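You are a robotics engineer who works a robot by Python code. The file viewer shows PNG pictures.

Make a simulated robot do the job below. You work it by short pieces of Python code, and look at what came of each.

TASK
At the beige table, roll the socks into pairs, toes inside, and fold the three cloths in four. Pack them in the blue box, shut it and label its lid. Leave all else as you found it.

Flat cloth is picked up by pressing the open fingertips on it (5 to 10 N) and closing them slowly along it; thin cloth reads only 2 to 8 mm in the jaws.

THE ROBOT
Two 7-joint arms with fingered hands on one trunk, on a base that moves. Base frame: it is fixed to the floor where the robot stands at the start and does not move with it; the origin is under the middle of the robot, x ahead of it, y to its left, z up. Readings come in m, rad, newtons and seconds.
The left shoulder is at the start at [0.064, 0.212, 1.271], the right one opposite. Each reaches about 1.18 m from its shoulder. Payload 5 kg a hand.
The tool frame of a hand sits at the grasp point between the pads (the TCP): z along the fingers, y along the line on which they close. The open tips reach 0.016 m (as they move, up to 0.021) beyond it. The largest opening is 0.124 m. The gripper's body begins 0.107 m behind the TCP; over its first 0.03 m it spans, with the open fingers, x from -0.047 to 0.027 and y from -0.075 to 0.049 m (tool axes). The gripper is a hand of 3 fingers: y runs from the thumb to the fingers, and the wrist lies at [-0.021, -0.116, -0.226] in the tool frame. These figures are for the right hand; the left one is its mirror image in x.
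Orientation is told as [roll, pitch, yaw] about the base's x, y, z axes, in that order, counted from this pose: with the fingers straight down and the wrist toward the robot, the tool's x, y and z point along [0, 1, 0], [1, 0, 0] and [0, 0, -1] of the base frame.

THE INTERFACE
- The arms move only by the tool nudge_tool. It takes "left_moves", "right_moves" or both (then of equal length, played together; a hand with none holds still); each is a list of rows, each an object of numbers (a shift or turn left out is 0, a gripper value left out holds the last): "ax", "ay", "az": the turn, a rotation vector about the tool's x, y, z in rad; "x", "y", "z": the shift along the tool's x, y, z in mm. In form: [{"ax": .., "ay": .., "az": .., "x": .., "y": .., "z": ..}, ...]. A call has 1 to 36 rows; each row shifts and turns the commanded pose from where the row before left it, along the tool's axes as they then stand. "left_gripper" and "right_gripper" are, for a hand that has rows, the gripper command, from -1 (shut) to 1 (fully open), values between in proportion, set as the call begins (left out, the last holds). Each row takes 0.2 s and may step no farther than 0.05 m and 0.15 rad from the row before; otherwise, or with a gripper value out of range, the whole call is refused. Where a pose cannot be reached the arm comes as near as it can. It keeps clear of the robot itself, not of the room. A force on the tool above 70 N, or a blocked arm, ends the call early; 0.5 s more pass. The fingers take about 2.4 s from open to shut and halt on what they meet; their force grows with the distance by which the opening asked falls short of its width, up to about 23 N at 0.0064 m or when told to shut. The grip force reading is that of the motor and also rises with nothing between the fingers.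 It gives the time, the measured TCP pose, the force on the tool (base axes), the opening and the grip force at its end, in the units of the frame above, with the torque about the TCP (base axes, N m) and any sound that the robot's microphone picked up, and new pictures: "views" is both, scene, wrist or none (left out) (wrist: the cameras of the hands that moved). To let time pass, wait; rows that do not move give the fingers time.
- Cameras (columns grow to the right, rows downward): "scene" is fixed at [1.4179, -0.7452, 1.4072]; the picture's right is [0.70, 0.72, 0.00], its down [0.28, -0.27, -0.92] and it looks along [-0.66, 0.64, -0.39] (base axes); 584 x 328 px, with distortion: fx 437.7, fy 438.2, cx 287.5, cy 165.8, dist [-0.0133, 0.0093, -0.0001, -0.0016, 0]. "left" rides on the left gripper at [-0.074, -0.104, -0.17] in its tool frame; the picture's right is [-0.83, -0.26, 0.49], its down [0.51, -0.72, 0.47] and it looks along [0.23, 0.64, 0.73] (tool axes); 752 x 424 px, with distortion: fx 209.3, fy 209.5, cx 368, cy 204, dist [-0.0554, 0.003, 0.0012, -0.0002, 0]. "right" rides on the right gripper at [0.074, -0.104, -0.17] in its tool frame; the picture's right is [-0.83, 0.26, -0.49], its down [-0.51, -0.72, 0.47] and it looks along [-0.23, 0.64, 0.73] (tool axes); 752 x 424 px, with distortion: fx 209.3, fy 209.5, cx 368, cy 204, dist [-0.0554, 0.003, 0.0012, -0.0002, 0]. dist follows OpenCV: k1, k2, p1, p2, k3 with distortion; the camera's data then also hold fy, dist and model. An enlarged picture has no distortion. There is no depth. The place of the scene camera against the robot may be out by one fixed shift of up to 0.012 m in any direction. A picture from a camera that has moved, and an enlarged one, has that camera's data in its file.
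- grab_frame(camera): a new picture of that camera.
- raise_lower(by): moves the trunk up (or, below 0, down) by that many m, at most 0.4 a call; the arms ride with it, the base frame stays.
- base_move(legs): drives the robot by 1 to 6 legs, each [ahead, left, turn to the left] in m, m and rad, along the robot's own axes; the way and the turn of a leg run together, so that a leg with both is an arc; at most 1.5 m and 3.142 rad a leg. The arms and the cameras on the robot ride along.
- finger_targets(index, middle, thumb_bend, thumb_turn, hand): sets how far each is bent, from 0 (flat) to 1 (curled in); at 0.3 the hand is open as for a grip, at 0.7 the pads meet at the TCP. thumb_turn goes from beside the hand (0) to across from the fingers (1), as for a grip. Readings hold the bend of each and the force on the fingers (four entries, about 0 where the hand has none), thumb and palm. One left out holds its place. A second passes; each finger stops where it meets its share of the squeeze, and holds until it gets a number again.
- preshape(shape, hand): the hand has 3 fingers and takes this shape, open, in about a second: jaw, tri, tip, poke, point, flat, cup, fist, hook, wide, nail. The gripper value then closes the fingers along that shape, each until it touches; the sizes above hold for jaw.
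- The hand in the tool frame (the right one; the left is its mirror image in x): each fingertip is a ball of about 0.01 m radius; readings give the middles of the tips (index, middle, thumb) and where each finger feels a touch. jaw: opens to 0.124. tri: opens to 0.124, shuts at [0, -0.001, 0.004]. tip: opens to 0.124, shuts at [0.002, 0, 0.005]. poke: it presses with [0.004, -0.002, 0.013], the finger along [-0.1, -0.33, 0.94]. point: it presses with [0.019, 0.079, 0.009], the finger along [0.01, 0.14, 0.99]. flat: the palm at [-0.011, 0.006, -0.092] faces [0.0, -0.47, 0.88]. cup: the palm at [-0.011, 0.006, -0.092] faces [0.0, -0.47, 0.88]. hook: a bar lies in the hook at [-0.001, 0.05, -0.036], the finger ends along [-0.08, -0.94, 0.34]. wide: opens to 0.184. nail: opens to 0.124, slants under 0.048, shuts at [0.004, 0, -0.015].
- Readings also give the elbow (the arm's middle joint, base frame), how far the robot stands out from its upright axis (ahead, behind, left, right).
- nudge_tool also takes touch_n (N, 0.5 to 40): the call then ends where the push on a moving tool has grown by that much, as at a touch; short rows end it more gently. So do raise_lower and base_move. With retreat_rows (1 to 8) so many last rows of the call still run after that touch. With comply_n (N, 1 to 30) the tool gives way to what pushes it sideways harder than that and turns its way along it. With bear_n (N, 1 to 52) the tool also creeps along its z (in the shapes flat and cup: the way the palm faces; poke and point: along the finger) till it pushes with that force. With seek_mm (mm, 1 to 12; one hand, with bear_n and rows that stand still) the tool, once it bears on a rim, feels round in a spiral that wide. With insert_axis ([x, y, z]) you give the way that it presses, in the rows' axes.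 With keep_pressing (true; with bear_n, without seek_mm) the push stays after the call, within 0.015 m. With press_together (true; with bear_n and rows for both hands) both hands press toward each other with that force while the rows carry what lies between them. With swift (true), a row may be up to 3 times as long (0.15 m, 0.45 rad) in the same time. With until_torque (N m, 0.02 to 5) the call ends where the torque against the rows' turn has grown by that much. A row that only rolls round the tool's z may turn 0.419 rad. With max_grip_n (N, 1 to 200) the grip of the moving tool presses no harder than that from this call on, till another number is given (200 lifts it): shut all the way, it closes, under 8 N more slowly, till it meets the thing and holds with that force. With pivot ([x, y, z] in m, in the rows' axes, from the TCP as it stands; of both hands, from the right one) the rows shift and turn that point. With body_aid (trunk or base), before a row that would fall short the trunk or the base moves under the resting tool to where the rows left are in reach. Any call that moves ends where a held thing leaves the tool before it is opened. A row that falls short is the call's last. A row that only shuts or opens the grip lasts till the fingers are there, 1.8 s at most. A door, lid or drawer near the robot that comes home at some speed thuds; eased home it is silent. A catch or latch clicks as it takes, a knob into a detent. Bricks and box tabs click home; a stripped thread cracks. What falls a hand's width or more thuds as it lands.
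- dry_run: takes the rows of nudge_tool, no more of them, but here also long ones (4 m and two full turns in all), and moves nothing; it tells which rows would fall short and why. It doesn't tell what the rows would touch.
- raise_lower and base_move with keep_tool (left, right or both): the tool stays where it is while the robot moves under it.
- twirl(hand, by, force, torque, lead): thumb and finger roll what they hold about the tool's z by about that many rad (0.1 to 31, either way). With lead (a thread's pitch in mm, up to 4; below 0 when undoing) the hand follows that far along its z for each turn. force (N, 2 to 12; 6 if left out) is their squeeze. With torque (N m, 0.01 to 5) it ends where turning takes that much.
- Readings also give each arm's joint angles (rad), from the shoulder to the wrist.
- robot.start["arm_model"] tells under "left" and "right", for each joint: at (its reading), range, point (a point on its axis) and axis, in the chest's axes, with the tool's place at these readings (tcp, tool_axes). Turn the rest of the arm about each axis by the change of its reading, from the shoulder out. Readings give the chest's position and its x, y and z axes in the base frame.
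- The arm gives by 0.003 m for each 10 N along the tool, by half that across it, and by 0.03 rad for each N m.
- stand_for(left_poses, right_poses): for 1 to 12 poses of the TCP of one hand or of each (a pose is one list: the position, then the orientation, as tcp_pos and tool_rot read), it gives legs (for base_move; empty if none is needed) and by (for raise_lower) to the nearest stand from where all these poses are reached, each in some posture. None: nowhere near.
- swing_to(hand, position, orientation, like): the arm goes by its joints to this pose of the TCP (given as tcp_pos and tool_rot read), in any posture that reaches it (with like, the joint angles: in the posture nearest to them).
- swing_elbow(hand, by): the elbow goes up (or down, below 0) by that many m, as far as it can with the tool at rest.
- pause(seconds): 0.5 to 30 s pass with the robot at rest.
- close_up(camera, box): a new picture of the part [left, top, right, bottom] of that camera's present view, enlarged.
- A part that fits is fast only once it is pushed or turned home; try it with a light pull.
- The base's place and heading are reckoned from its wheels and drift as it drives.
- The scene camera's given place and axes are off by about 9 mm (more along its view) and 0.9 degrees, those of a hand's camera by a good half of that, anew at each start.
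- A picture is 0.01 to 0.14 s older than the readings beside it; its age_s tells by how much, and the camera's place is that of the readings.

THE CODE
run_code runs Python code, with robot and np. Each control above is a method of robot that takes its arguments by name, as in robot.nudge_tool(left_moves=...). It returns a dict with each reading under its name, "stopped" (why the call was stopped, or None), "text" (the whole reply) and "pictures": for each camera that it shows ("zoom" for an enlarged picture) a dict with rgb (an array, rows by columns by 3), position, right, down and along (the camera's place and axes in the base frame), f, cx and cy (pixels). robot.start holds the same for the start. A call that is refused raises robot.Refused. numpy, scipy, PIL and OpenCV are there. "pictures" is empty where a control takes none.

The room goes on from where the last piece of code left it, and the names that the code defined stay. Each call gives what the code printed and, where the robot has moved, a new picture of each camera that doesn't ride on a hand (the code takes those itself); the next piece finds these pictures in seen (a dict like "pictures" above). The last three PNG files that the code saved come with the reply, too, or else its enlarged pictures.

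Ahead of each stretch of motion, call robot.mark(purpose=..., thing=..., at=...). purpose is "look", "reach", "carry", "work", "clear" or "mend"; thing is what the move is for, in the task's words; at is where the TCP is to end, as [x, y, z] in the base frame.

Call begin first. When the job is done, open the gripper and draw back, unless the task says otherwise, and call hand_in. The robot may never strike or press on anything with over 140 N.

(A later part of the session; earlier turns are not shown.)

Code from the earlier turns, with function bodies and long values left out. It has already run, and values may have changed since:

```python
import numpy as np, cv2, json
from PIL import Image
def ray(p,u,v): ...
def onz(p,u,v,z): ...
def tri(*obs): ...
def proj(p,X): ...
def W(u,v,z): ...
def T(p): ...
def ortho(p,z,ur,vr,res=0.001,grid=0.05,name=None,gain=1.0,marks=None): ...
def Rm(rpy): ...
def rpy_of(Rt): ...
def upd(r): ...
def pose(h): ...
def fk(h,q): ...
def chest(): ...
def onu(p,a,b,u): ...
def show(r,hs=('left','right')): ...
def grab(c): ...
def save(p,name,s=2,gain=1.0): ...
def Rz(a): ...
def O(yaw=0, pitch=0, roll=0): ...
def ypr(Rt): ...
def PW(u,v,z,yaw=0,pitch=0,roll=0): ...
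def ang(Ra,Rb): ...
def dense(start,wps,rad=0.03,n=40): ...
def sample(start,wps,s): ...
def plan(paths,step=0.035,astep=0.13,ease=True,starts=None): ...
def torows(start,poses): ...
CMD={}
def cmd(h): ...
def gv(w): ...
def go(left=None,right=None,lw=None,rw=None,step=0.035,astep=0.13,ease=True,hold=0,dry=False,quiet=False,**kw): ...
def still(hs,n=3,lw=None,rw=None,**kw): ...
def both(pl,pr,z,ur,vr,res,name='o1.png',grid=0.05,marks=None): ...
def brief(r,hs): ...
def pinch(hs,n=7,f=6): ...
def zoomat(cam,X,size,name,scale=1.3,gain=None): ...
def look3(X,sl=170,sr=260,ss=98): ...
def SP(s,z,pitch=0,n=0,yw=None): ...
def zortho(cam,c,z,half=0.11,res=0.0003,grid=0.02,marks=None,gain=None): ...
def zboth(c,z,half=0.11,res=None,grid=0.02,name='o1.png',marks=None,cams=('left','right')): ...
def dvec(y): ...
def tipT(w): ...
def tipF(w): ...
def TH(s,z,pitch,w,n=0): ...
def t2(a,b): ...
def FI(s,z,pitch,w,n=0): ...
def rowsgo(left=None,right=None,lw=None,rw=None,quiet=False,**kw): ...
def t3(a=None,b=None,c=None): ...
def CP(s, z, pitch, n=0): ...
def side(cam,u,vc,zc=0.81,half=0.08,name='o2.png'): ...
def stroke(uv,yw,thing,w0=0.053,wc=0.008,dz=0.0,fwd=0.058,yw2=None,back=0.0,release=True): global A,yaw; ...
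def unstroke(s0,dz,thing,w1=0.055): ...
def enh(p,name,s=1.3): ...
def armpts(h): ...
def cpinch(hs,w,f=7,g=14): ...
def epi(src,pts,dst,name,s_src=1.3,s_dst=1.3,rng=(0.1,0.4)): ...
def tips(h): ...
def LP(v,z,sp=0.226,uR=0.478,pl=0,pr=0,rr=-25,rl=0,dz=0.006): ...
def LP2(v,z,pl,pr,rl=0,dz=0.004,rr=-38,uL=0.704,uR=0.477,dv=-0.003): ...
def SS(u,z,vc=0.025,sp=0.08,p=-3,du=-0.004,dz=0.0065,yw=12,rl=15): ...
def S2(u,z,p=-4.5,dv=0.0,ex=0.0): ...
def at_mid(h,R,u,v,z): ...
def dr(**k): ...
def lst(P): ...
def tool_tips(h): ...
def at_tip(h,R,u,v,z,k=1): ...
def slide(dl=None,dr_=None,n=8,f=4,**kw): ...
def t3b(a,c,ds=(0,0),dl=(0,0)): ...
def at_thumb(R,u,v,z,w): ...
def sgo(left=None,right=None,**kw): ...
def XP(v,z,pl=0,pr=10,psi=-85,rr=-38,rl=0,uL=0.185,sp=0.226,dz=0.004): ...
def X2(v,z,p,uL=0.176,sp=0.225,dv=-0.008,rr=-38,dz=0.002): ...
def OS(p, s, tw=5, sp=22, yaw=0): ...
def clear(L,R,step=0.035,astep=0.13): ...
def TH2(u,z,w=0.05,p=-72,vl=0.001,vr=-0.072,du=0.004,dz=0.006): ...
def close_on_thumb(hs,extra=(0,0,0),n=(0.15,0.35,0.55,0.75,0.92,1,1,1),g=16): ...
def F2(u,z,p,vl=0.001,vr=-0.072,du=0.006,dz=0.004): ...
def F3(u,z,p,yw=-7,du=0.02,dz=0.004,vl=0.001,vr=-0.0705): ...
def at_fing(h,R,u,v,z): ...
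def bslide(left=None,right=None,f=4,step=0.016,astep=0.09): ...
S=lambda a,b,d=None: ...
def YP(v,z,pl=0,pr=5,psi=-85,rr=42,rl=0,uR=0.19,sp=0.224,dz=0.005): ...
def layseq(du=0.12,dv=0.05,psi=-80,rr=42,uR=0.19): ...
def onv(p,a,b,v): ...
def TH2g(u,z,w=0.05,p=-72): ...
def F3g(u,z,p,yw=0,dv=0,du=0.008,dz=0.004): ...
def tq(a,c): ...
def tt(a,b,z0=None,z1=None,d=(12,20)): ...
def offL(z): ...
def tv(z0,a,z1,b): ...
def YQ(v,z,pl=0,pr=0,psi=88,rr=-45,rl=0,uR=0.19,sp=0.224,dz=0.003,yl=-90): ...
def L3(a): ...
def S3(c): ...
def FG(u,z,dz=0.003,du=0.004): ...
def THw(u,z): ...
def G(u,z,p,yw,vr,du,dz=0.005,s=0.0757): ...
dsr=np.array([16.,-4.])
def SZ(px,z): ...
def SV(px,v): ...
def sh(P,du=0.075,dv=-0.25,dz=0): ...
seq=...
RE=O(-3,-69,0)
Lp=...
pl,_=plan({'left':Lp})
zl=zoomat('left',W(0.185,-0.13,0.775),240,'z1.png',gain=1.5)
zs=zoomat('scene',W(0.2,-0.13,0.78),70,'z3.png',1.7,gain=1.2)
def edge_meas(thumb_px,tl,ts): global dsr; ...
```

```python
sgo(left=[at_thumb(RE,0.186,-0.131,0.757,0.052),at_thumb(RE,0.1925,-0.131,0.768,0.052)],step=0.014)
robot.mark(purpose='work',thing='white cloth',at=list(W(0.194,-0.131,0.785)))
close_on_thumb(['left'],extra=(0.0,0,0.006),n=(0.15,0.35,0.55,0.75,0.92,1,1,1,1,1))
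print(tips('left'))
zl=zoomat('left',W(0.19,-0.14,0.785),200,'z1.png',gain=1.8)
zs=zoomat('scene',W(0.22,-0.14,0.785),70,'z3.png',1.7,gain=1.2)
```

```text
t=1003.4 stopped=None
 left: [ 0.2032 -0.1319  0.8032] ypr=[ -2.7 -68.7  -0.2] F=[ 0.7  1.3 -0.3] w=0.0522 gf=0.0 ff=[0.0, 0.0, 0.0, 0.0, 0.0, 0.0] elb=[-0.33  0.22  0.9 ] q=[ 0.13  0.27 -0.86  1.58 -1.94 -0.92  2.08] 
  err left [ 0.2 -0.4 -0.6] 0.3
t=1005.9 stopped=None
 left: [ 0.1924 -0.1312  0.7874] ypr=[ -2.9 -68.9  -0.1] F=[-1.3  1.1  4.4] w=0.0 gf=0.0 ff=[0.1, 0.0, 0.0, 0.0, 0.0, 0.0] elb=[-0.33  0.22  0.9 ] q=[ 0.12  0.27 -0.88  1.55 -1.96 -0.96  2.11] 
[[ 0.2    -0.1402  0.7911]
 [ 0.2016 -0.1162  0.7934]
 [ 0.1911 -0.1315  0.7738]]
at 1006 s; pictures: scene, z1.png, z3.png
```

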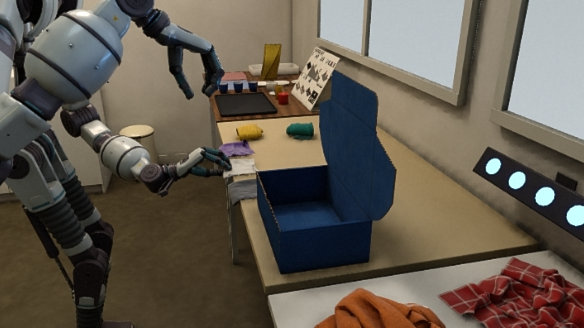

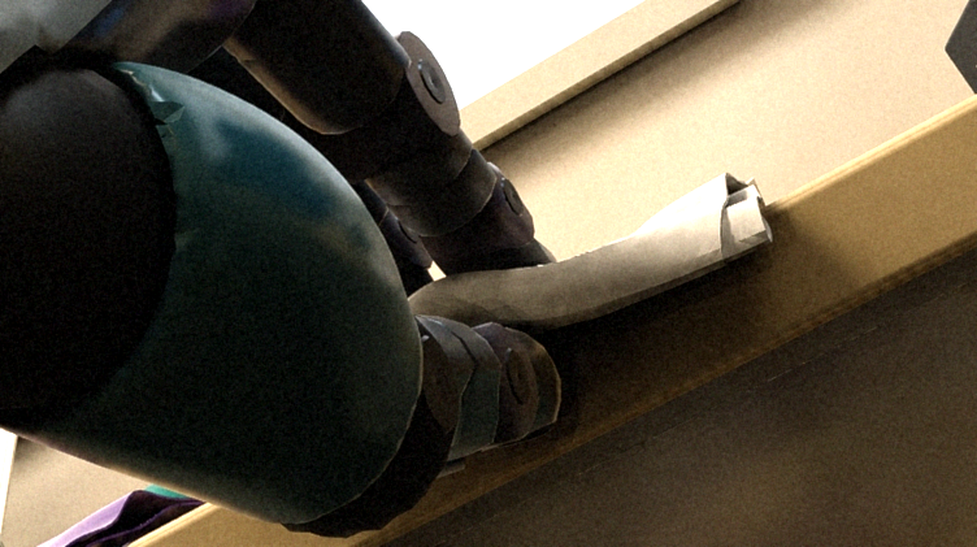

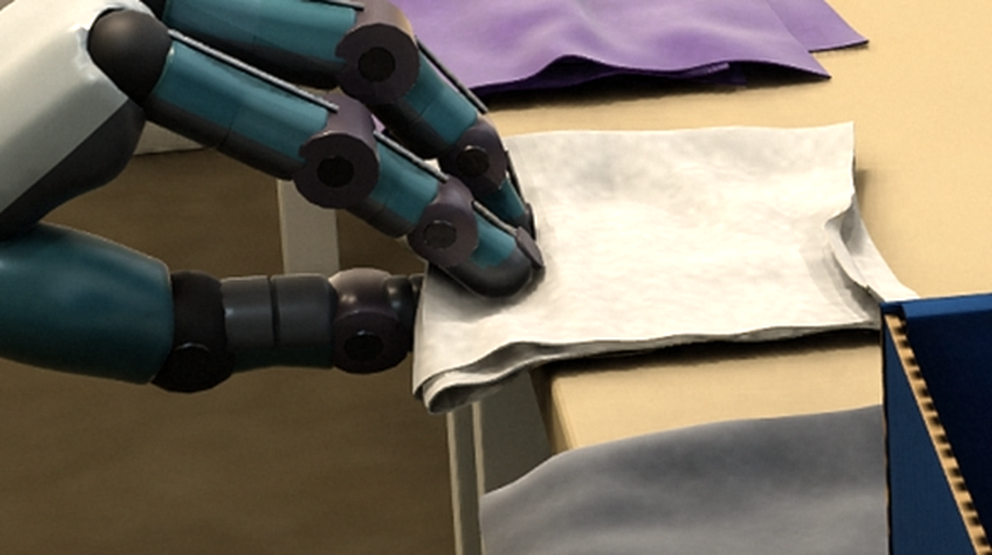

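```python
robot.mark(purpose='carry',thing='white cloth',at=list(W(0.36,-0.565,0.81)))
go(left=[PW(0.195,-0.131,0.803,-3,-67,0)],step=0.008,hold=1)
Lc=[PW(0.21,-0.132,0.845,-5,-56,0),PW(0.245,-0.138,0.91,-15,-32,0),PW(0.27,-0.17,0.99,-48,0,0),PW(0.28,-0.215,1.04,-90,28,0)]
print(dr(left=Lc+[sh(P) for P in seq[7:]]))
```

```text
t=1007.0 stopped=None
 left: [ 0.1967 -0.131   0.8017] ypr=[ -3.8 -66.9   0.7] F=[ 0.8  1.5 -0.2] w=0.0 gf=16.0 ff=[0.0, 0.0, 0.0, 0.1, 0.0, 0.1] elb=[-0.34  0.22  0.91] q=[ 0.11  0.28 -0.85  1.61 -1.91 -0.9   2.04] 
  err left [ 1.7  0.  -1.3] 0.3
29 rows: every row is in reach
at 1007 s; pictures: scene
```

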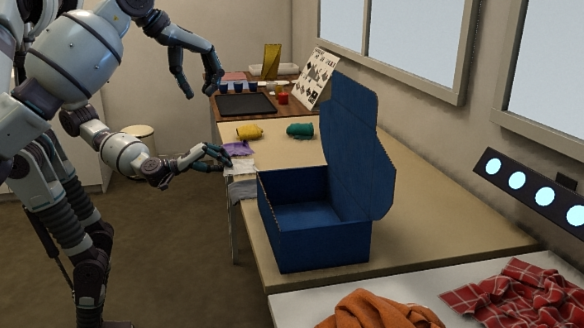

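```python
r=sgo(left=Lc,step=0.028,astep=0.12)
zl=zoomat('left',W(0.28,-0.2,0.985),300,'z1.png',gain=1.2)
zr=zoomat('right',W(0.28,-0.2,0.985),260,'z2.png',gain=1.2)
zs=zoomat('scene',W(0.29,-0.2,0.985),120,'z3.png',1.7,gain=1.3)
```

```text
t=1011.5 stopped=None
 left: [ 0.2804 -0.215   1.0403] ypr=[-89.7  28.1   0.2] F=[-0.7  0.3 -0.3] w=0.0 gf=15.6 ff=[0.0, 0.0, 0.0, 0.0, 0.0, 0.1] elb=[0.1  0.16 1.19] q=[ 1.3   0.17 -1.16  1.47  1.17 -1.69 -0.4 ] 
  err left [ 0.4 -0.   0.3] 0.3
at 1012 s; pictures: scene, z1.png, z2.png, z3.png
```

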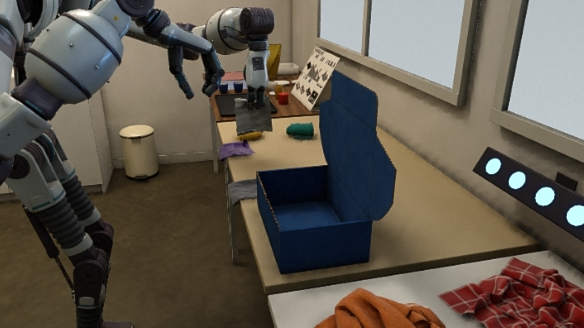

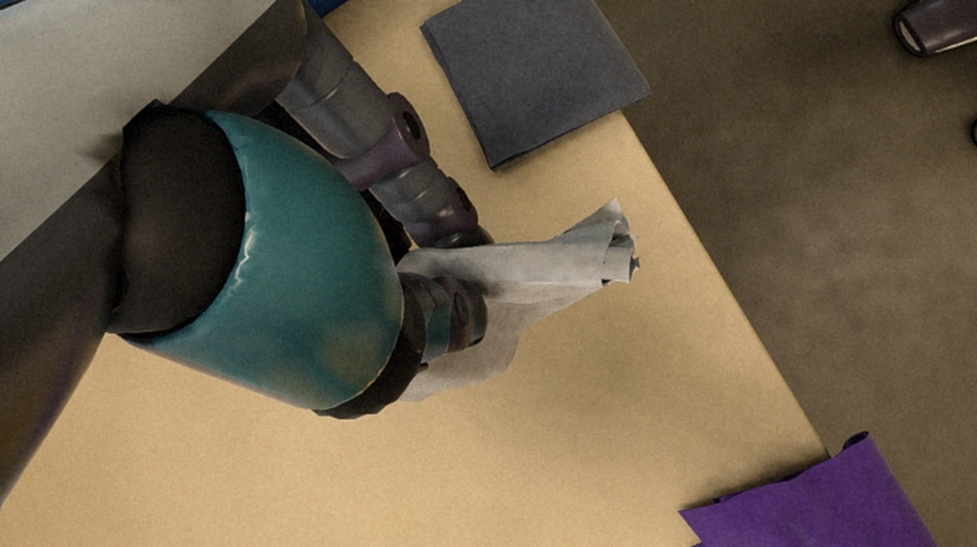

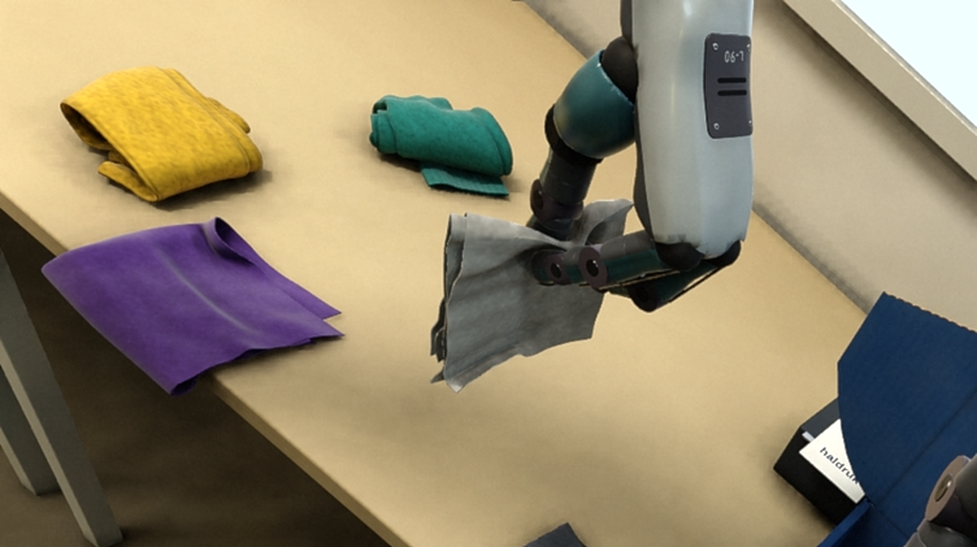

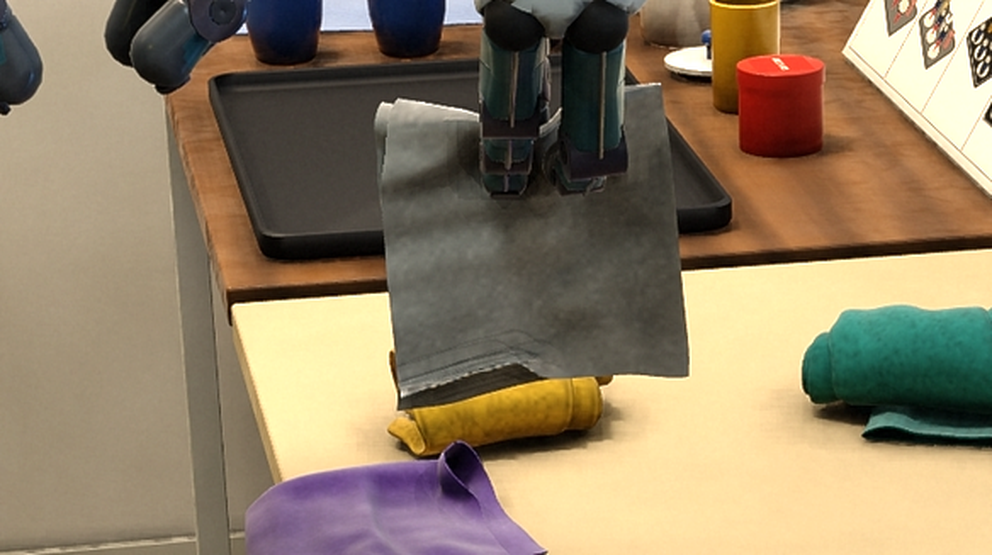

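```python
r=upd(robot.base_move(legs=[[0.075,-0.255,0]])); CMD.clear(); brief(r,['left','right']); print(r['robot x, y, heading'])
zl=zoomat('left',W(0.36,-0.52,0.88),420,'z1.png',gain=1.5)
zr=zoomat('right',W(0.36,-0.52,0.88),340,'z2.png',gain=1.6)
zs=zoomat('scene',W(0.37,-0.5,0.90),200,'z3.png',1.7,gain=1.6)
```

```text
t=1014.9 stopped=None
 left: [ 0.3564 -0.4646  1.0403] ypr=[-89.3  28.    0.2] F=[-0.9  0.  -0.2] w=0.0 gf=16.4 ff=[0.0, 0.1, 0.0, 0.0, 0.0, 0.0] elb=[ 0.17 -0.09  1.19] q=[ 1.3   0.17 -1.16  1.47  1.17 -1.69 -0.4 ]
 right: [ 0.1771 -0.7497  1.1516] ypr=[15.2 -4.8  0.2] F=[-1.8 -0.6 -3.2] w=0.0211 gf=0.0 ff=[0.0, 0.1, 0.0, 0.0, 0.0, 0.1] elb=[-0.26 -0.95  1.09] q=[ 0.05  0.92  0.48  2.39  1.13 -1.54  0.21] 
[0.1592, -0.419, 1.04]
at 1016 s; pictures: scene, z1.png, z2.png, z3.png
```

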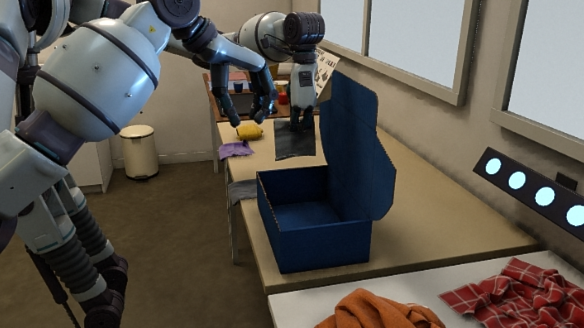

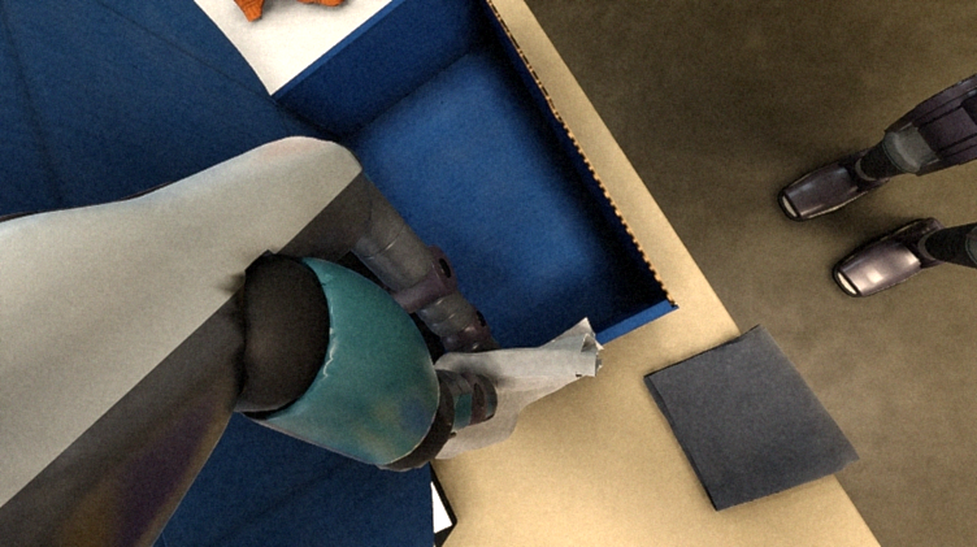

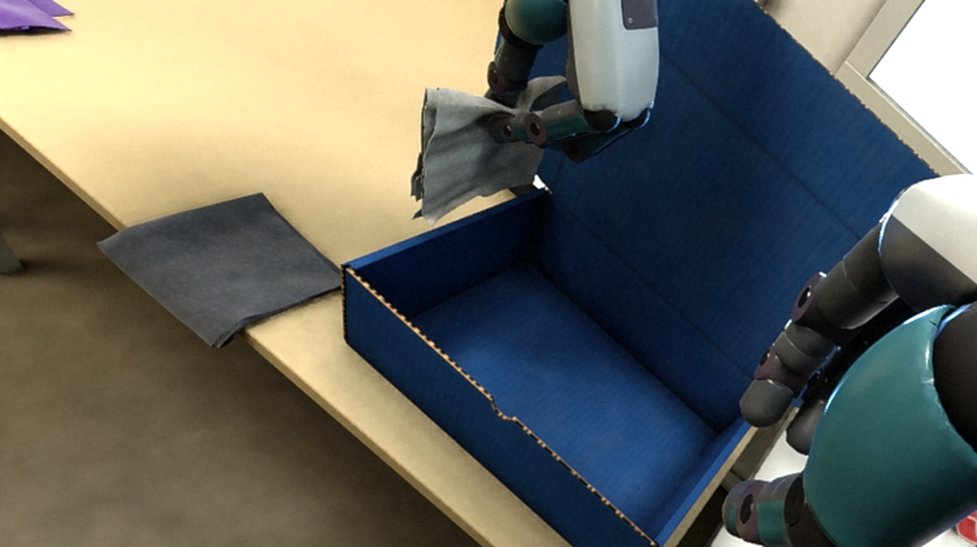

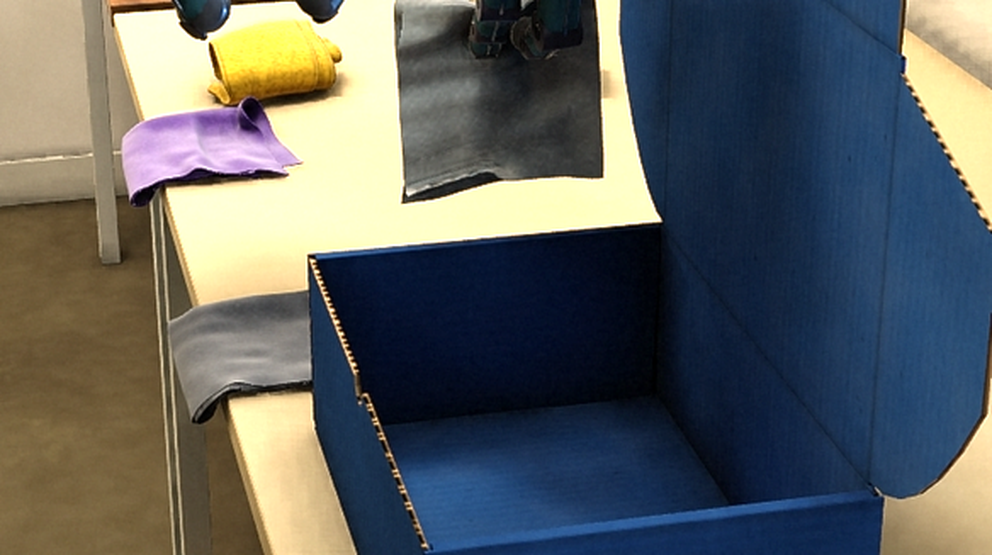

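```python
def RZ(px,z): return T(onz(zr,px[0]/1.3,px[1]/1.3,z)).round(4)
def LZ(px,z): q=L3(px); return T(onz(zl,q[0]/1.3,q[1]/1.3,z)).round(4)
print('front-left top outer',t2(L3((678,306)),(343,265)), RZ((343,265),0.892), LZ((678,306),0.896))
print('inner front-left',RZ((356,268),0.892),LZ((667,300),0.896))
print('far-left',RZ((546,187),0.892),'far-right (L)',LZ((272,95),0.896),'floor corners R',RZ((527,262),0.782),RZ((718,432),0.782))
print('front wall',RZ((655,543),0.892),LZ((490,3),0.896),'notch',RZ((500,412),0.885))
print('cloth bottom near',t2(L3((586,318)),(433,223)),'far',t2(L3((440,458)),(535,178)), 'top near',t2(L3((590,355)),(432,90)))
```

```text
front-left top outer (array([ 0.244 , -0.443 ,  0.9045]), [0.0014, 0.0014]) [ 0.249  -0.4338  0.892 ] [ 0.2441 -0.4437  0.896 ]
inner front-left [ 0.2542 -0.4405  0.892 ] [ 0.2482 -0.4509  0.896 ]
far-left [ 0.4656 -0.4393  0.892 ] far-right (L) [ 0.4607 -0.8049  0.896 ] floor corners R [ 0.4564 -0.4511  0.782 ] [ 0.4537 -0.7645  0.782 ]
front wall [ 0.2435 -0.7676  0.892 ] [ 0.2411 -0.735   0.896 ] notch [ 0.2451 -0.6029  0.885 ]
cloth bottom near (array([ 0.2998, -0.4642,  0.944 ]), [0.001, 0.001]) far (array([ 0.4635, -0.4239,  0.892 ]), [0.0012, 0.0012]) top near (array([ 0.2998, -0.448 ,  1.0556]), [0.0007, 0.0007])
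at 1016 s; pictures: none, as the robot has not moved
```

```python
def PK(v,z,p=28,u=0.352): return PW(u,v,z,-90,p,0)
Lp=[PK(-0.485,1.0),PK(-0.484,0.915),PK(-0.505,0.878),PK(-0.535,0.848,31)]
r=sgo(left=Lp,step=[0.025,0.025,0.015,0.015])
zl=zoomat('left',W(0.35,-0.5,0.81),260,'z1.png',gain=1.6)
zr=zoomat('right',W(0.35,-0.5,0.82),150,'z2.png',gain=1.8)
zs=zoomat('scene',W(0.37,-0.5,0.83),130,'z3.png',1.7,gain=1.8)
```

```text
t=1019.1 stopped=None
 left: [ 0.3527 -0.5363  0.8468] ypr=[-90.   30.9   0. ] F=[-0.8 -0.  -0.1] w=0.0 gf=15.8 ff=[0.0, 0.0, 0.1, 0.0, 0.1, 0.0] elb=[ 0.14 -0.18  1.13] q=[ 1.16 -0.01 -1.3   1.14  1.   -1.46 -0.5 ] 
  err left [ 0.7 -1.3 -1.2] 0.1
at 1019 s; pictures: scene, z1.png, z2.png, z3.png
```

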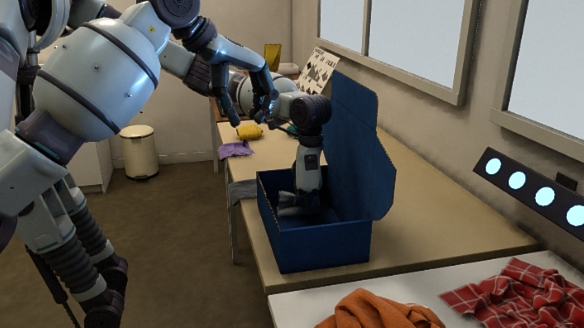

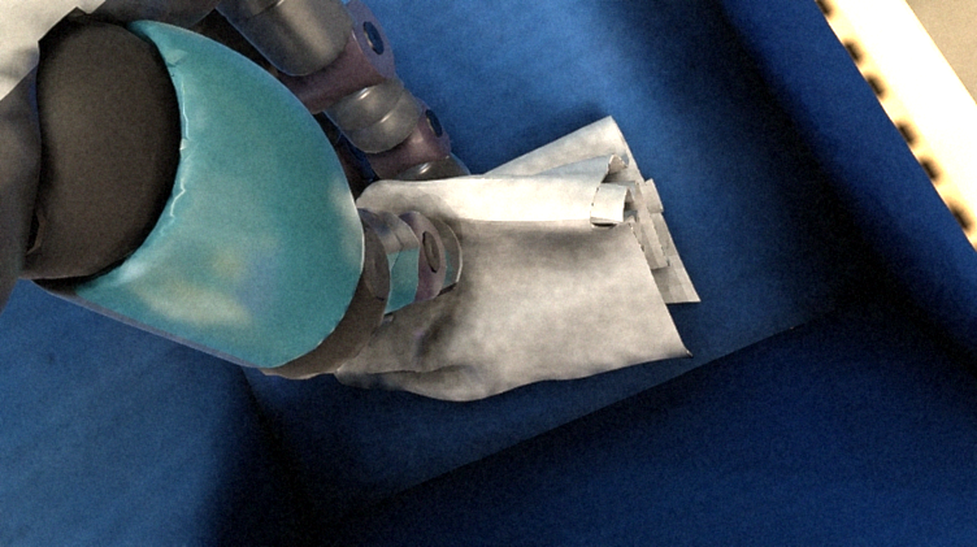

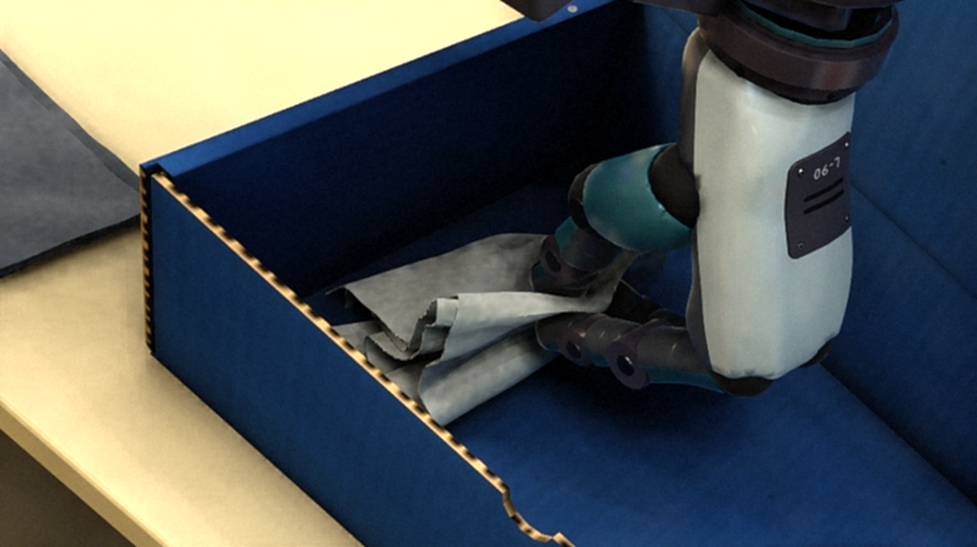

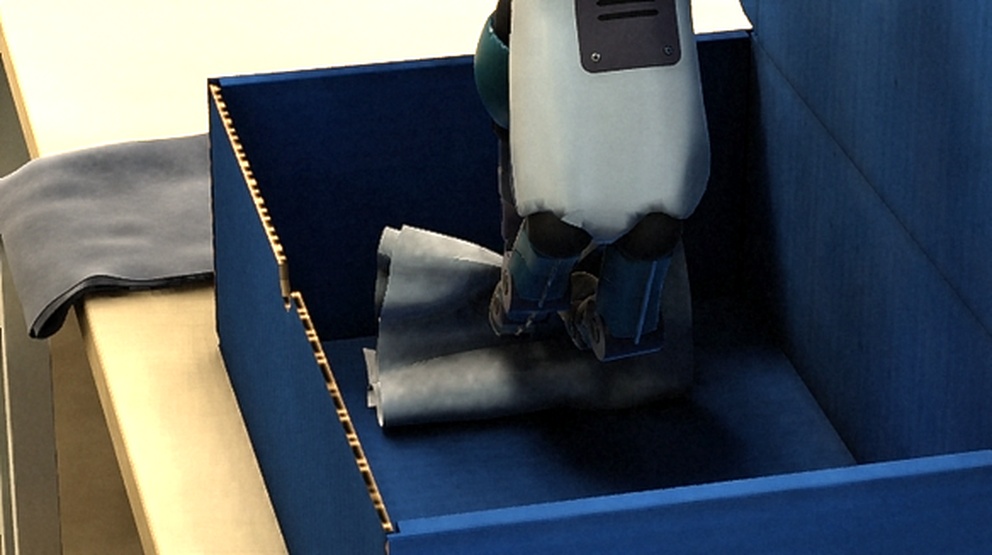

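```python
r=sgo(left=[PK(-0.57,0.832,33),PK(-0.598,0.817,34)],step=0.014)
zl=zoomat('left',W(0.35,-0.54,0.80),260,'z1.png',gain=1.6)
zr=zoomat('right',W(0.34,-0.55,0.81),150,'z2.png',gain=1.8)
zs=zoomat('scene',W(0.37,-0.55,0.82),130,'z3.png',1.7,gain=1.8)
```

```text
t=1020.9 stopped=None
 left: [ 0.3516 -0.5972  0.8173] ypr=[-89.9  33.9  -0.1] F=[-1.   0.3 -0.1] w=0.0 gf=16.2 ff=[0.0, 0.0, 0.1, 0.0, 0.1, 0.0] elb=[ 0.14 -0.26  1.16] q=[ 1.22 -0.18 -1.46  0.88  1.09 -1.37 -0.5 ] 
  err left [-0.4  0.8  0.3] 0.2
at 1021 s; pictures: scene, z1.png, z2.png, z3.png
```

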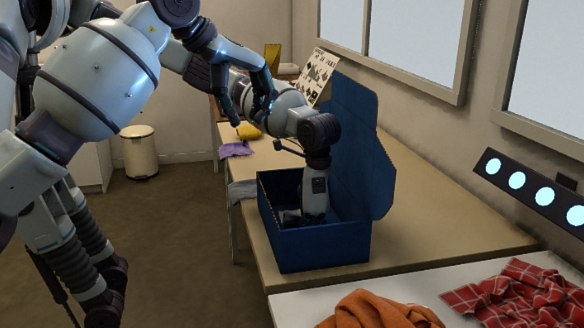

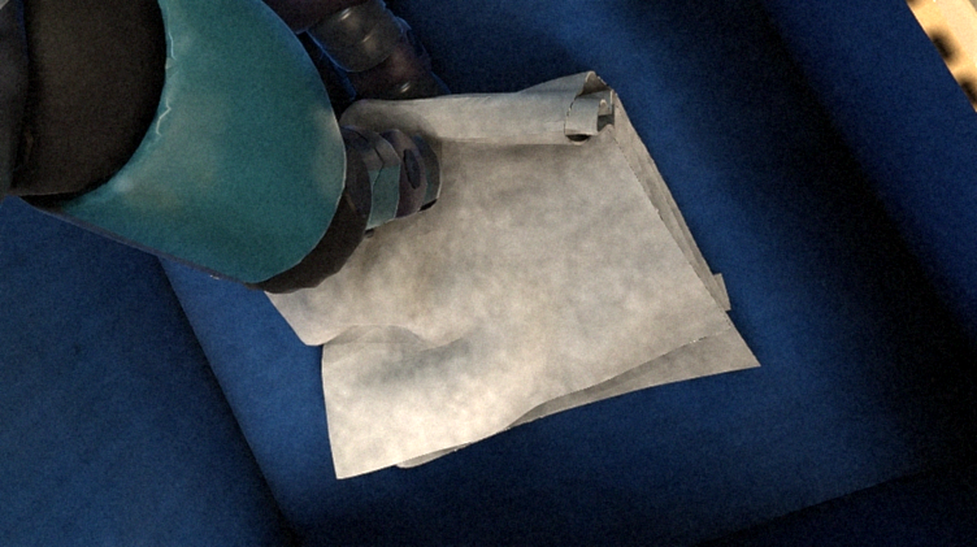

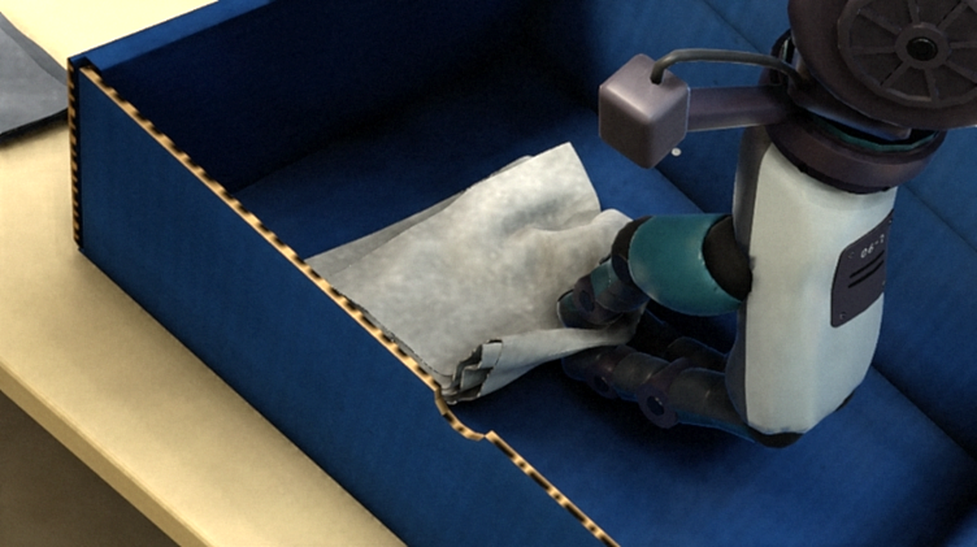

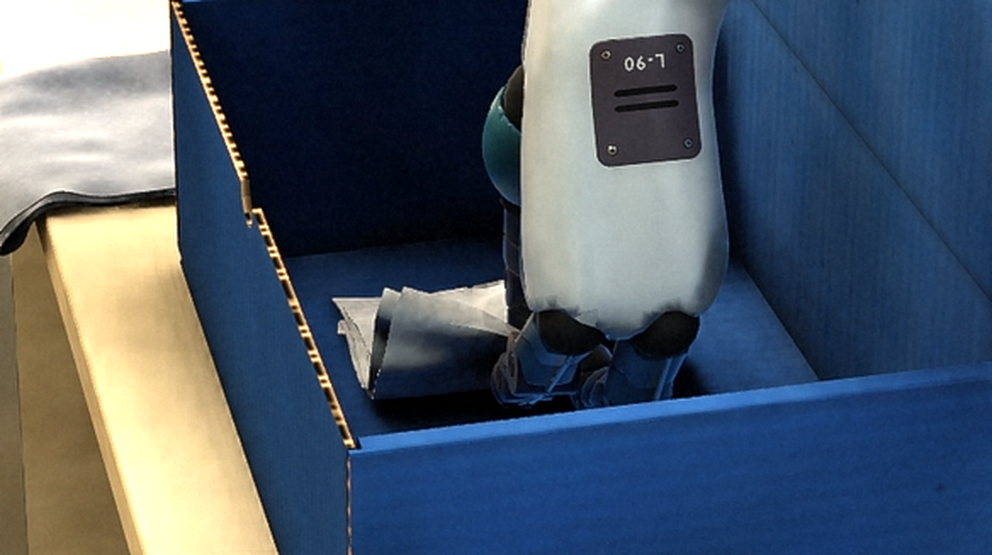

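```python
robot.mark(purpose='clear',thing='white cloth',at=list(W(0.345,-0.61,0.95)))
still(['left'],2,lw=0.024)
r=sgo(left=[PK(-0.616,0.820,33),PK(-0.635,0.838,30),PK(-0.625,0.89,22),PW(0.335,-0.56,0.96,-82,10,0)],step=[0.016,0.016,0.025,0.03])
Image.fromarray(zortho('left',(0.355,-0.56),0.792,0.12,0.00033,gain=1.6)).save('o1.png')
zr=zoomat('right',W(0.34,-0.55,0.80),150,'z2.png',gain=1.8)
zs=zoomat('scene',W(0.37,-0.55,0.82),130,'z3.png',1.7,gain=1.8)
```

```text
t=1022.0 stopped=None
 left: [ 0.3516 -0.5972  0.8173] ypr=[-89.9  33.8  -0.1] F=[-0.9  0.2  0. ] w=0.0244 gf=0.1 ff=[0.1, 0.0, 0.0, 0.0, 0.0, 0.0] elb=[ 0.14 -0.26  1.16] q=[ 1.22 -0.18 -1.46  0.88  1.09 -1.36 -0.5 ] 
t=1024.5 stopped=None
 left: [ 0.3356 -0.5608  0.9602] ypr=[-82.1  10.3   0.4] F=[-0.5  0.2 -0.3] w=0.0233 gf=0.0 ff=[0.0, 0.0, 0.0, 0.1, 0.0, 0.1] elb=[ 0.17 -0.08  1.19] q=[ 1.31  0.2  -1.39  1.48  1.25 -1.17 -0.22] 
  err left [ 0.6 -0.8  0.2] 0.5
at 1024 s; pictures: scene, o1.png, z2.png, z3.png
```

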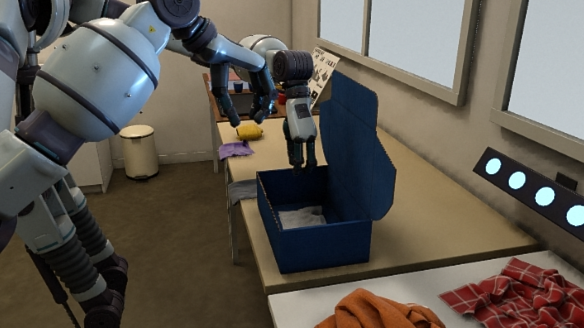

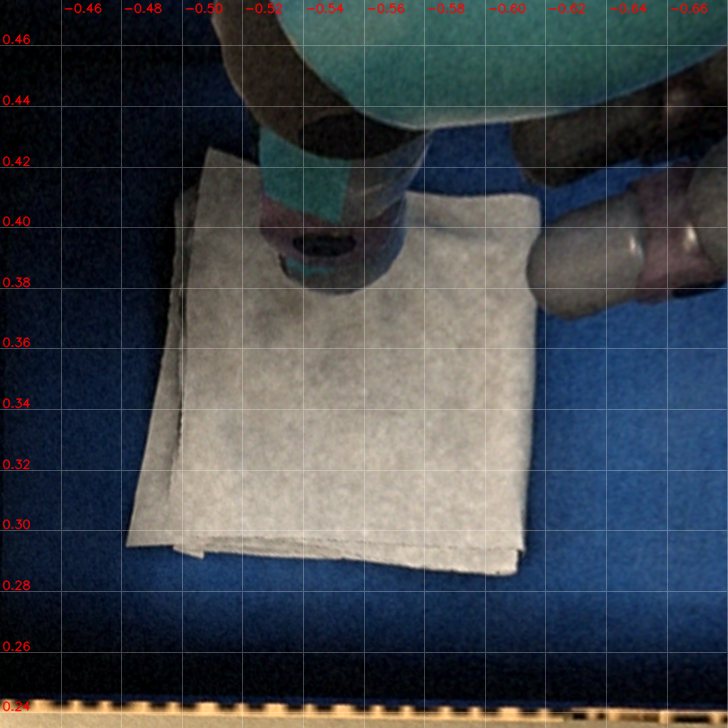

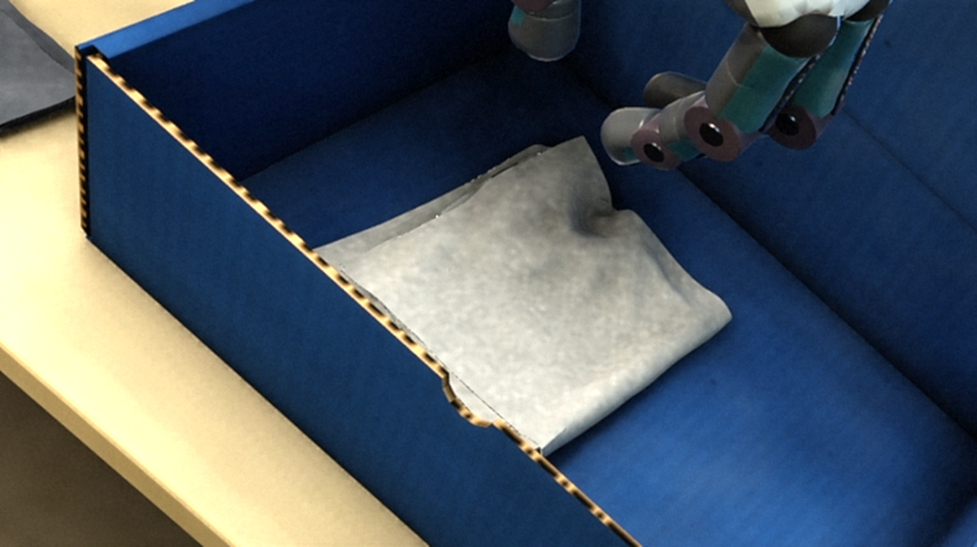

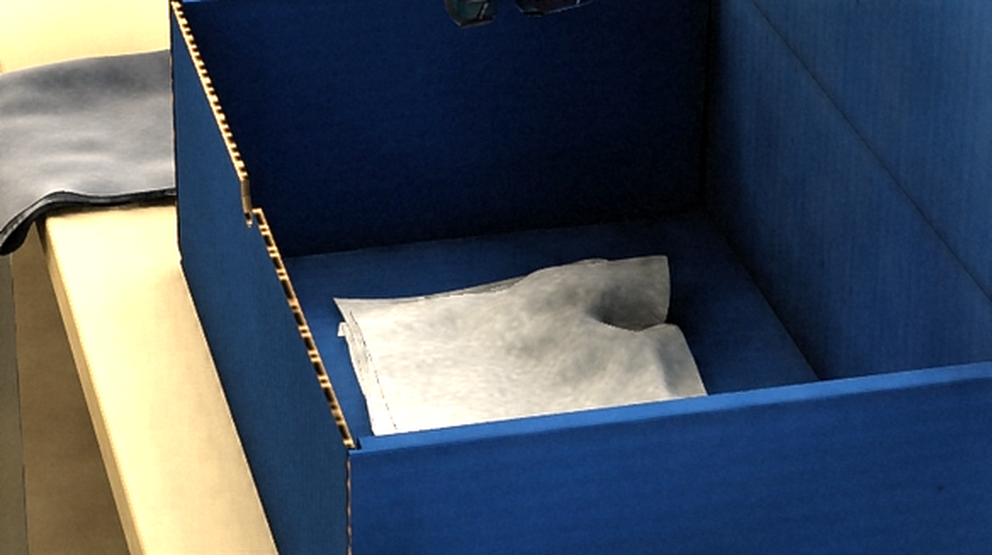

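```python
g=zortho('left',(0.23,-0.32),0.788,0.10,0.0003,gain=1.3); Image.fromarray(g).save('o1.png')
for yw in (-3,-12,-22):
    RE=O(yw,-69,0)
    Lp=[PW(0.27,-0.42,0.97,-52,-10,0),PW(0.175,-0.335,0.89,-22,-42,0),PW(0.145,-0.318,0.825,yw-3,-60,0),at_thumb(RE,0.150,-0.318,0.748,0.05)]
    print(yw,dr(left=Lp+[at_thumb(RE,0.19,-0.32,0.768,0.05)]))
```

```text
-3 18 rows: every row is in reach
-12 17 rows: every row is in reach
-22 17 rows: every row is in reach
at 1024 s; pictures: scene, o1.png
```

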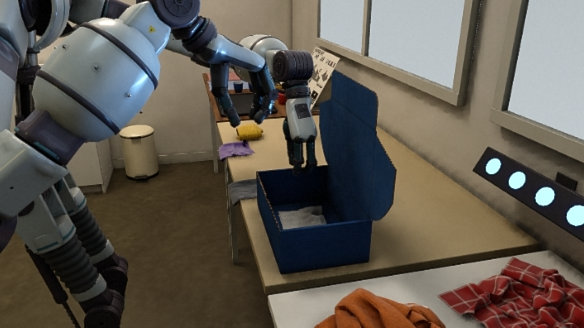

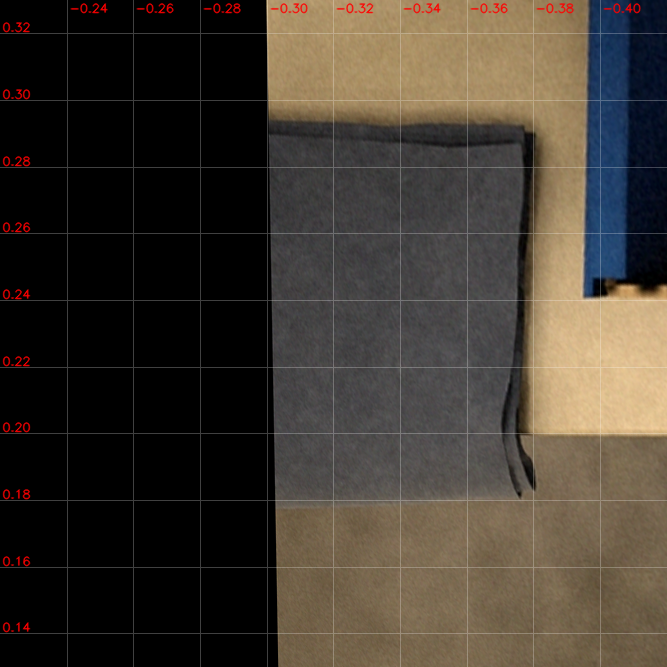

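```python
RE=O(-3,-69,0)
Lp=[PW(0.27,-0.42,0.97,-52,-10,0),PW(0.175,-0.335,0.89,-22,-42,0),PW(0.142,-0.318,0.825,-6,-60,0),at_thumb(RE,0.148,-0.316,0.745,0.05)]
robot.mark(purpose='reach',thing='grey cloth',at=list(W(0.19,-0.316,0.785)))
sgo(left=Lp,lw=0.052)
print(tips('left'))
zl=zoomat('left',W(0.185,-0.316,0.775),240,'z1.png',gain=1.7)
zs=zoomat('scene',W(0.2,-0.316,0.78),80,'z3.png',1.7,gain=1.3)
```

```text
t=1028.8 stopped=None
 left: [ 0.1573 -0.3169  0.7801] ypr=[ -2.6 -68.8  -0.4] F=[ 0.8  1.5 -0.2] w=0.0488 gf=0.0 ff=[0.0, 0.0, 0.0, 0.1, 0.0, 0.0] elb=[-0.33  0.05  0.93] q=[-0.03  0.46 -0.93  1.71 -1.99 -1.08  2.15] 
  err left [-0.8 -0.4  0.2] 0.2
[[ 0.1739 -0.3268  0.8103]
 [ 0.1762 -0.3012  0.8122]
 [ 0.1481 -0.316   0.7442]]
at 1029 s; pictures: scene, z1.png, z3.png
```

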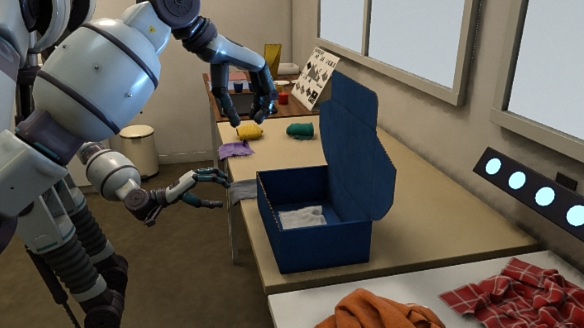

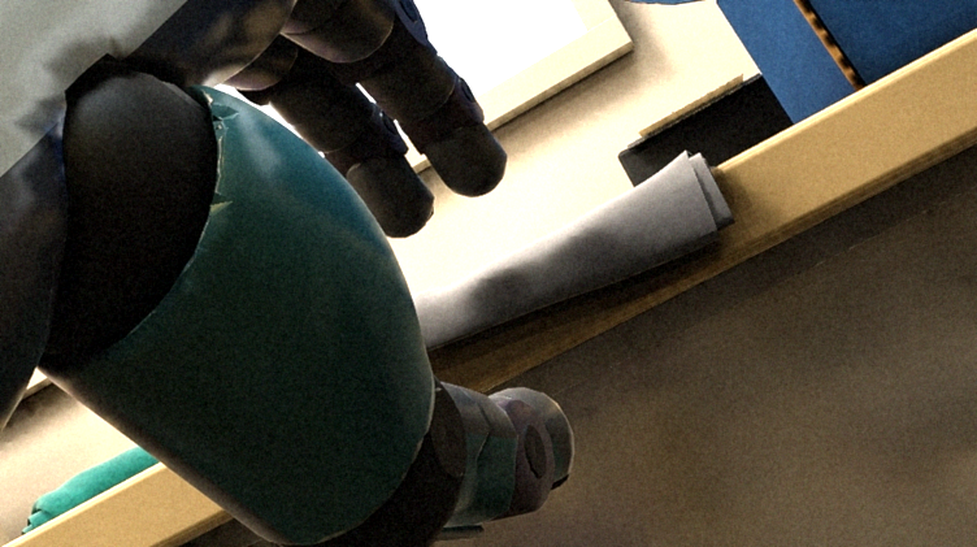

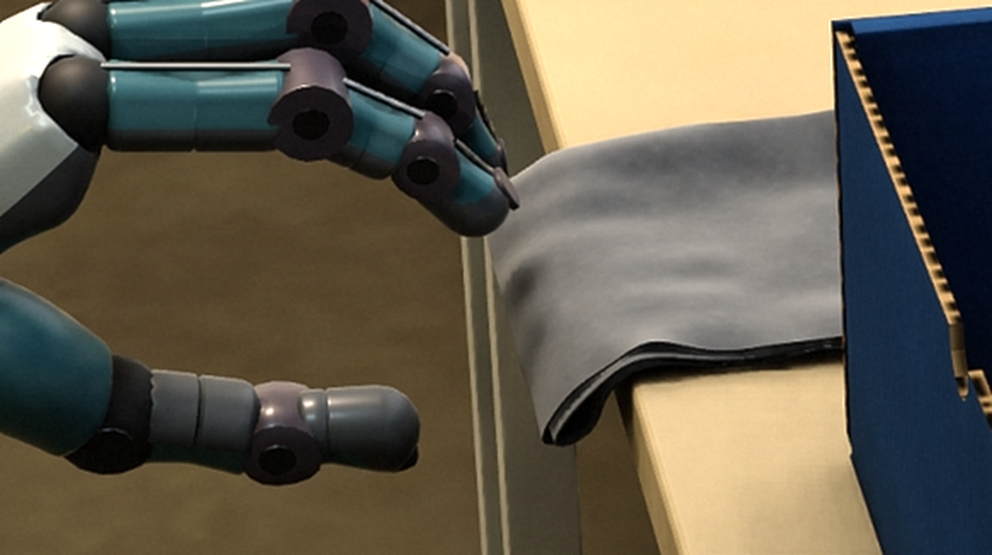

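```python
print('table edge (u,z)',edge_meas((382,426),(725,163),(632,388)))
print('fold end',t3(L3((730,222)),None,S3((548,442))))
for px in [(520,315),(640,270),(440,345)]:
    q=L3(px); print(px,T(onu(zl,q[0]/1.3,q[1]/1.3,0.183)).round(4))
```

```text
table edge (u,z) [0.2062 0.7842]
fold end (array([ 0.1854, -0.3801,  0.767 ]), [0.0006, 0.0006])
(520, 315) [ 0.183  -0.3178  0.7703]
(640, 270) [ 0.183  -0.3534  0.766 ]
(440, 345) [ 0.183  -0.2927  0.7733]
at 1029 s; pictures: none, as the robot has not moved
```

```python
sgo(left=[at_thumb(RE,0.188,-0.317,0.752,0.051),at_thumb(RE,0.1925,-0.317,0.762,0.051),at_thumb(RE,0.1925,-0.317,0.772,0.051)],step=0.013,quiet=True)
robot.mark(purpose='work',thing='grey cloth',at=list(W(0.194,-0.317,0.79)))
close_on_thumb(['left'],extra=(0.0,0,0.008),n=(0.15,0.35,0.55,0.75,0.92,1,1,1,1,1,1))
print(tips('left'))
zl=zoomat('left',W(0.19,-0.325,0.785),200,'z1.png',gain=1.8)
zs=zoomat('scene',W(0.22,-0.32,0.785),70,'z3.png',1.7,gain=1.2)
```

```text
t=1033.6 stopped=None
 left: [ 0.1929 -0.3173  0.7917] ypr=[ -2.6 -68.9  -0.4] F=[0.6 1.5 2.1] w=0.0 gf=15.6 ff=[0.0, 0.0, 0.0, 0.1, 0.0, 0.0] elb=[-0.31  0.04  0.93] q=[ 0.01  0.45 -0.91  1.71 -1.95 -1.03  2.13] 
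[[ 0.1994 -0.3295  0.7938]
 [ 0.2004 -0.3028  0.795 ]
 [ 0.1939 -0.3168  0.7798]]
at 1034 s; pictures: scene, z1.png, z3.png
```

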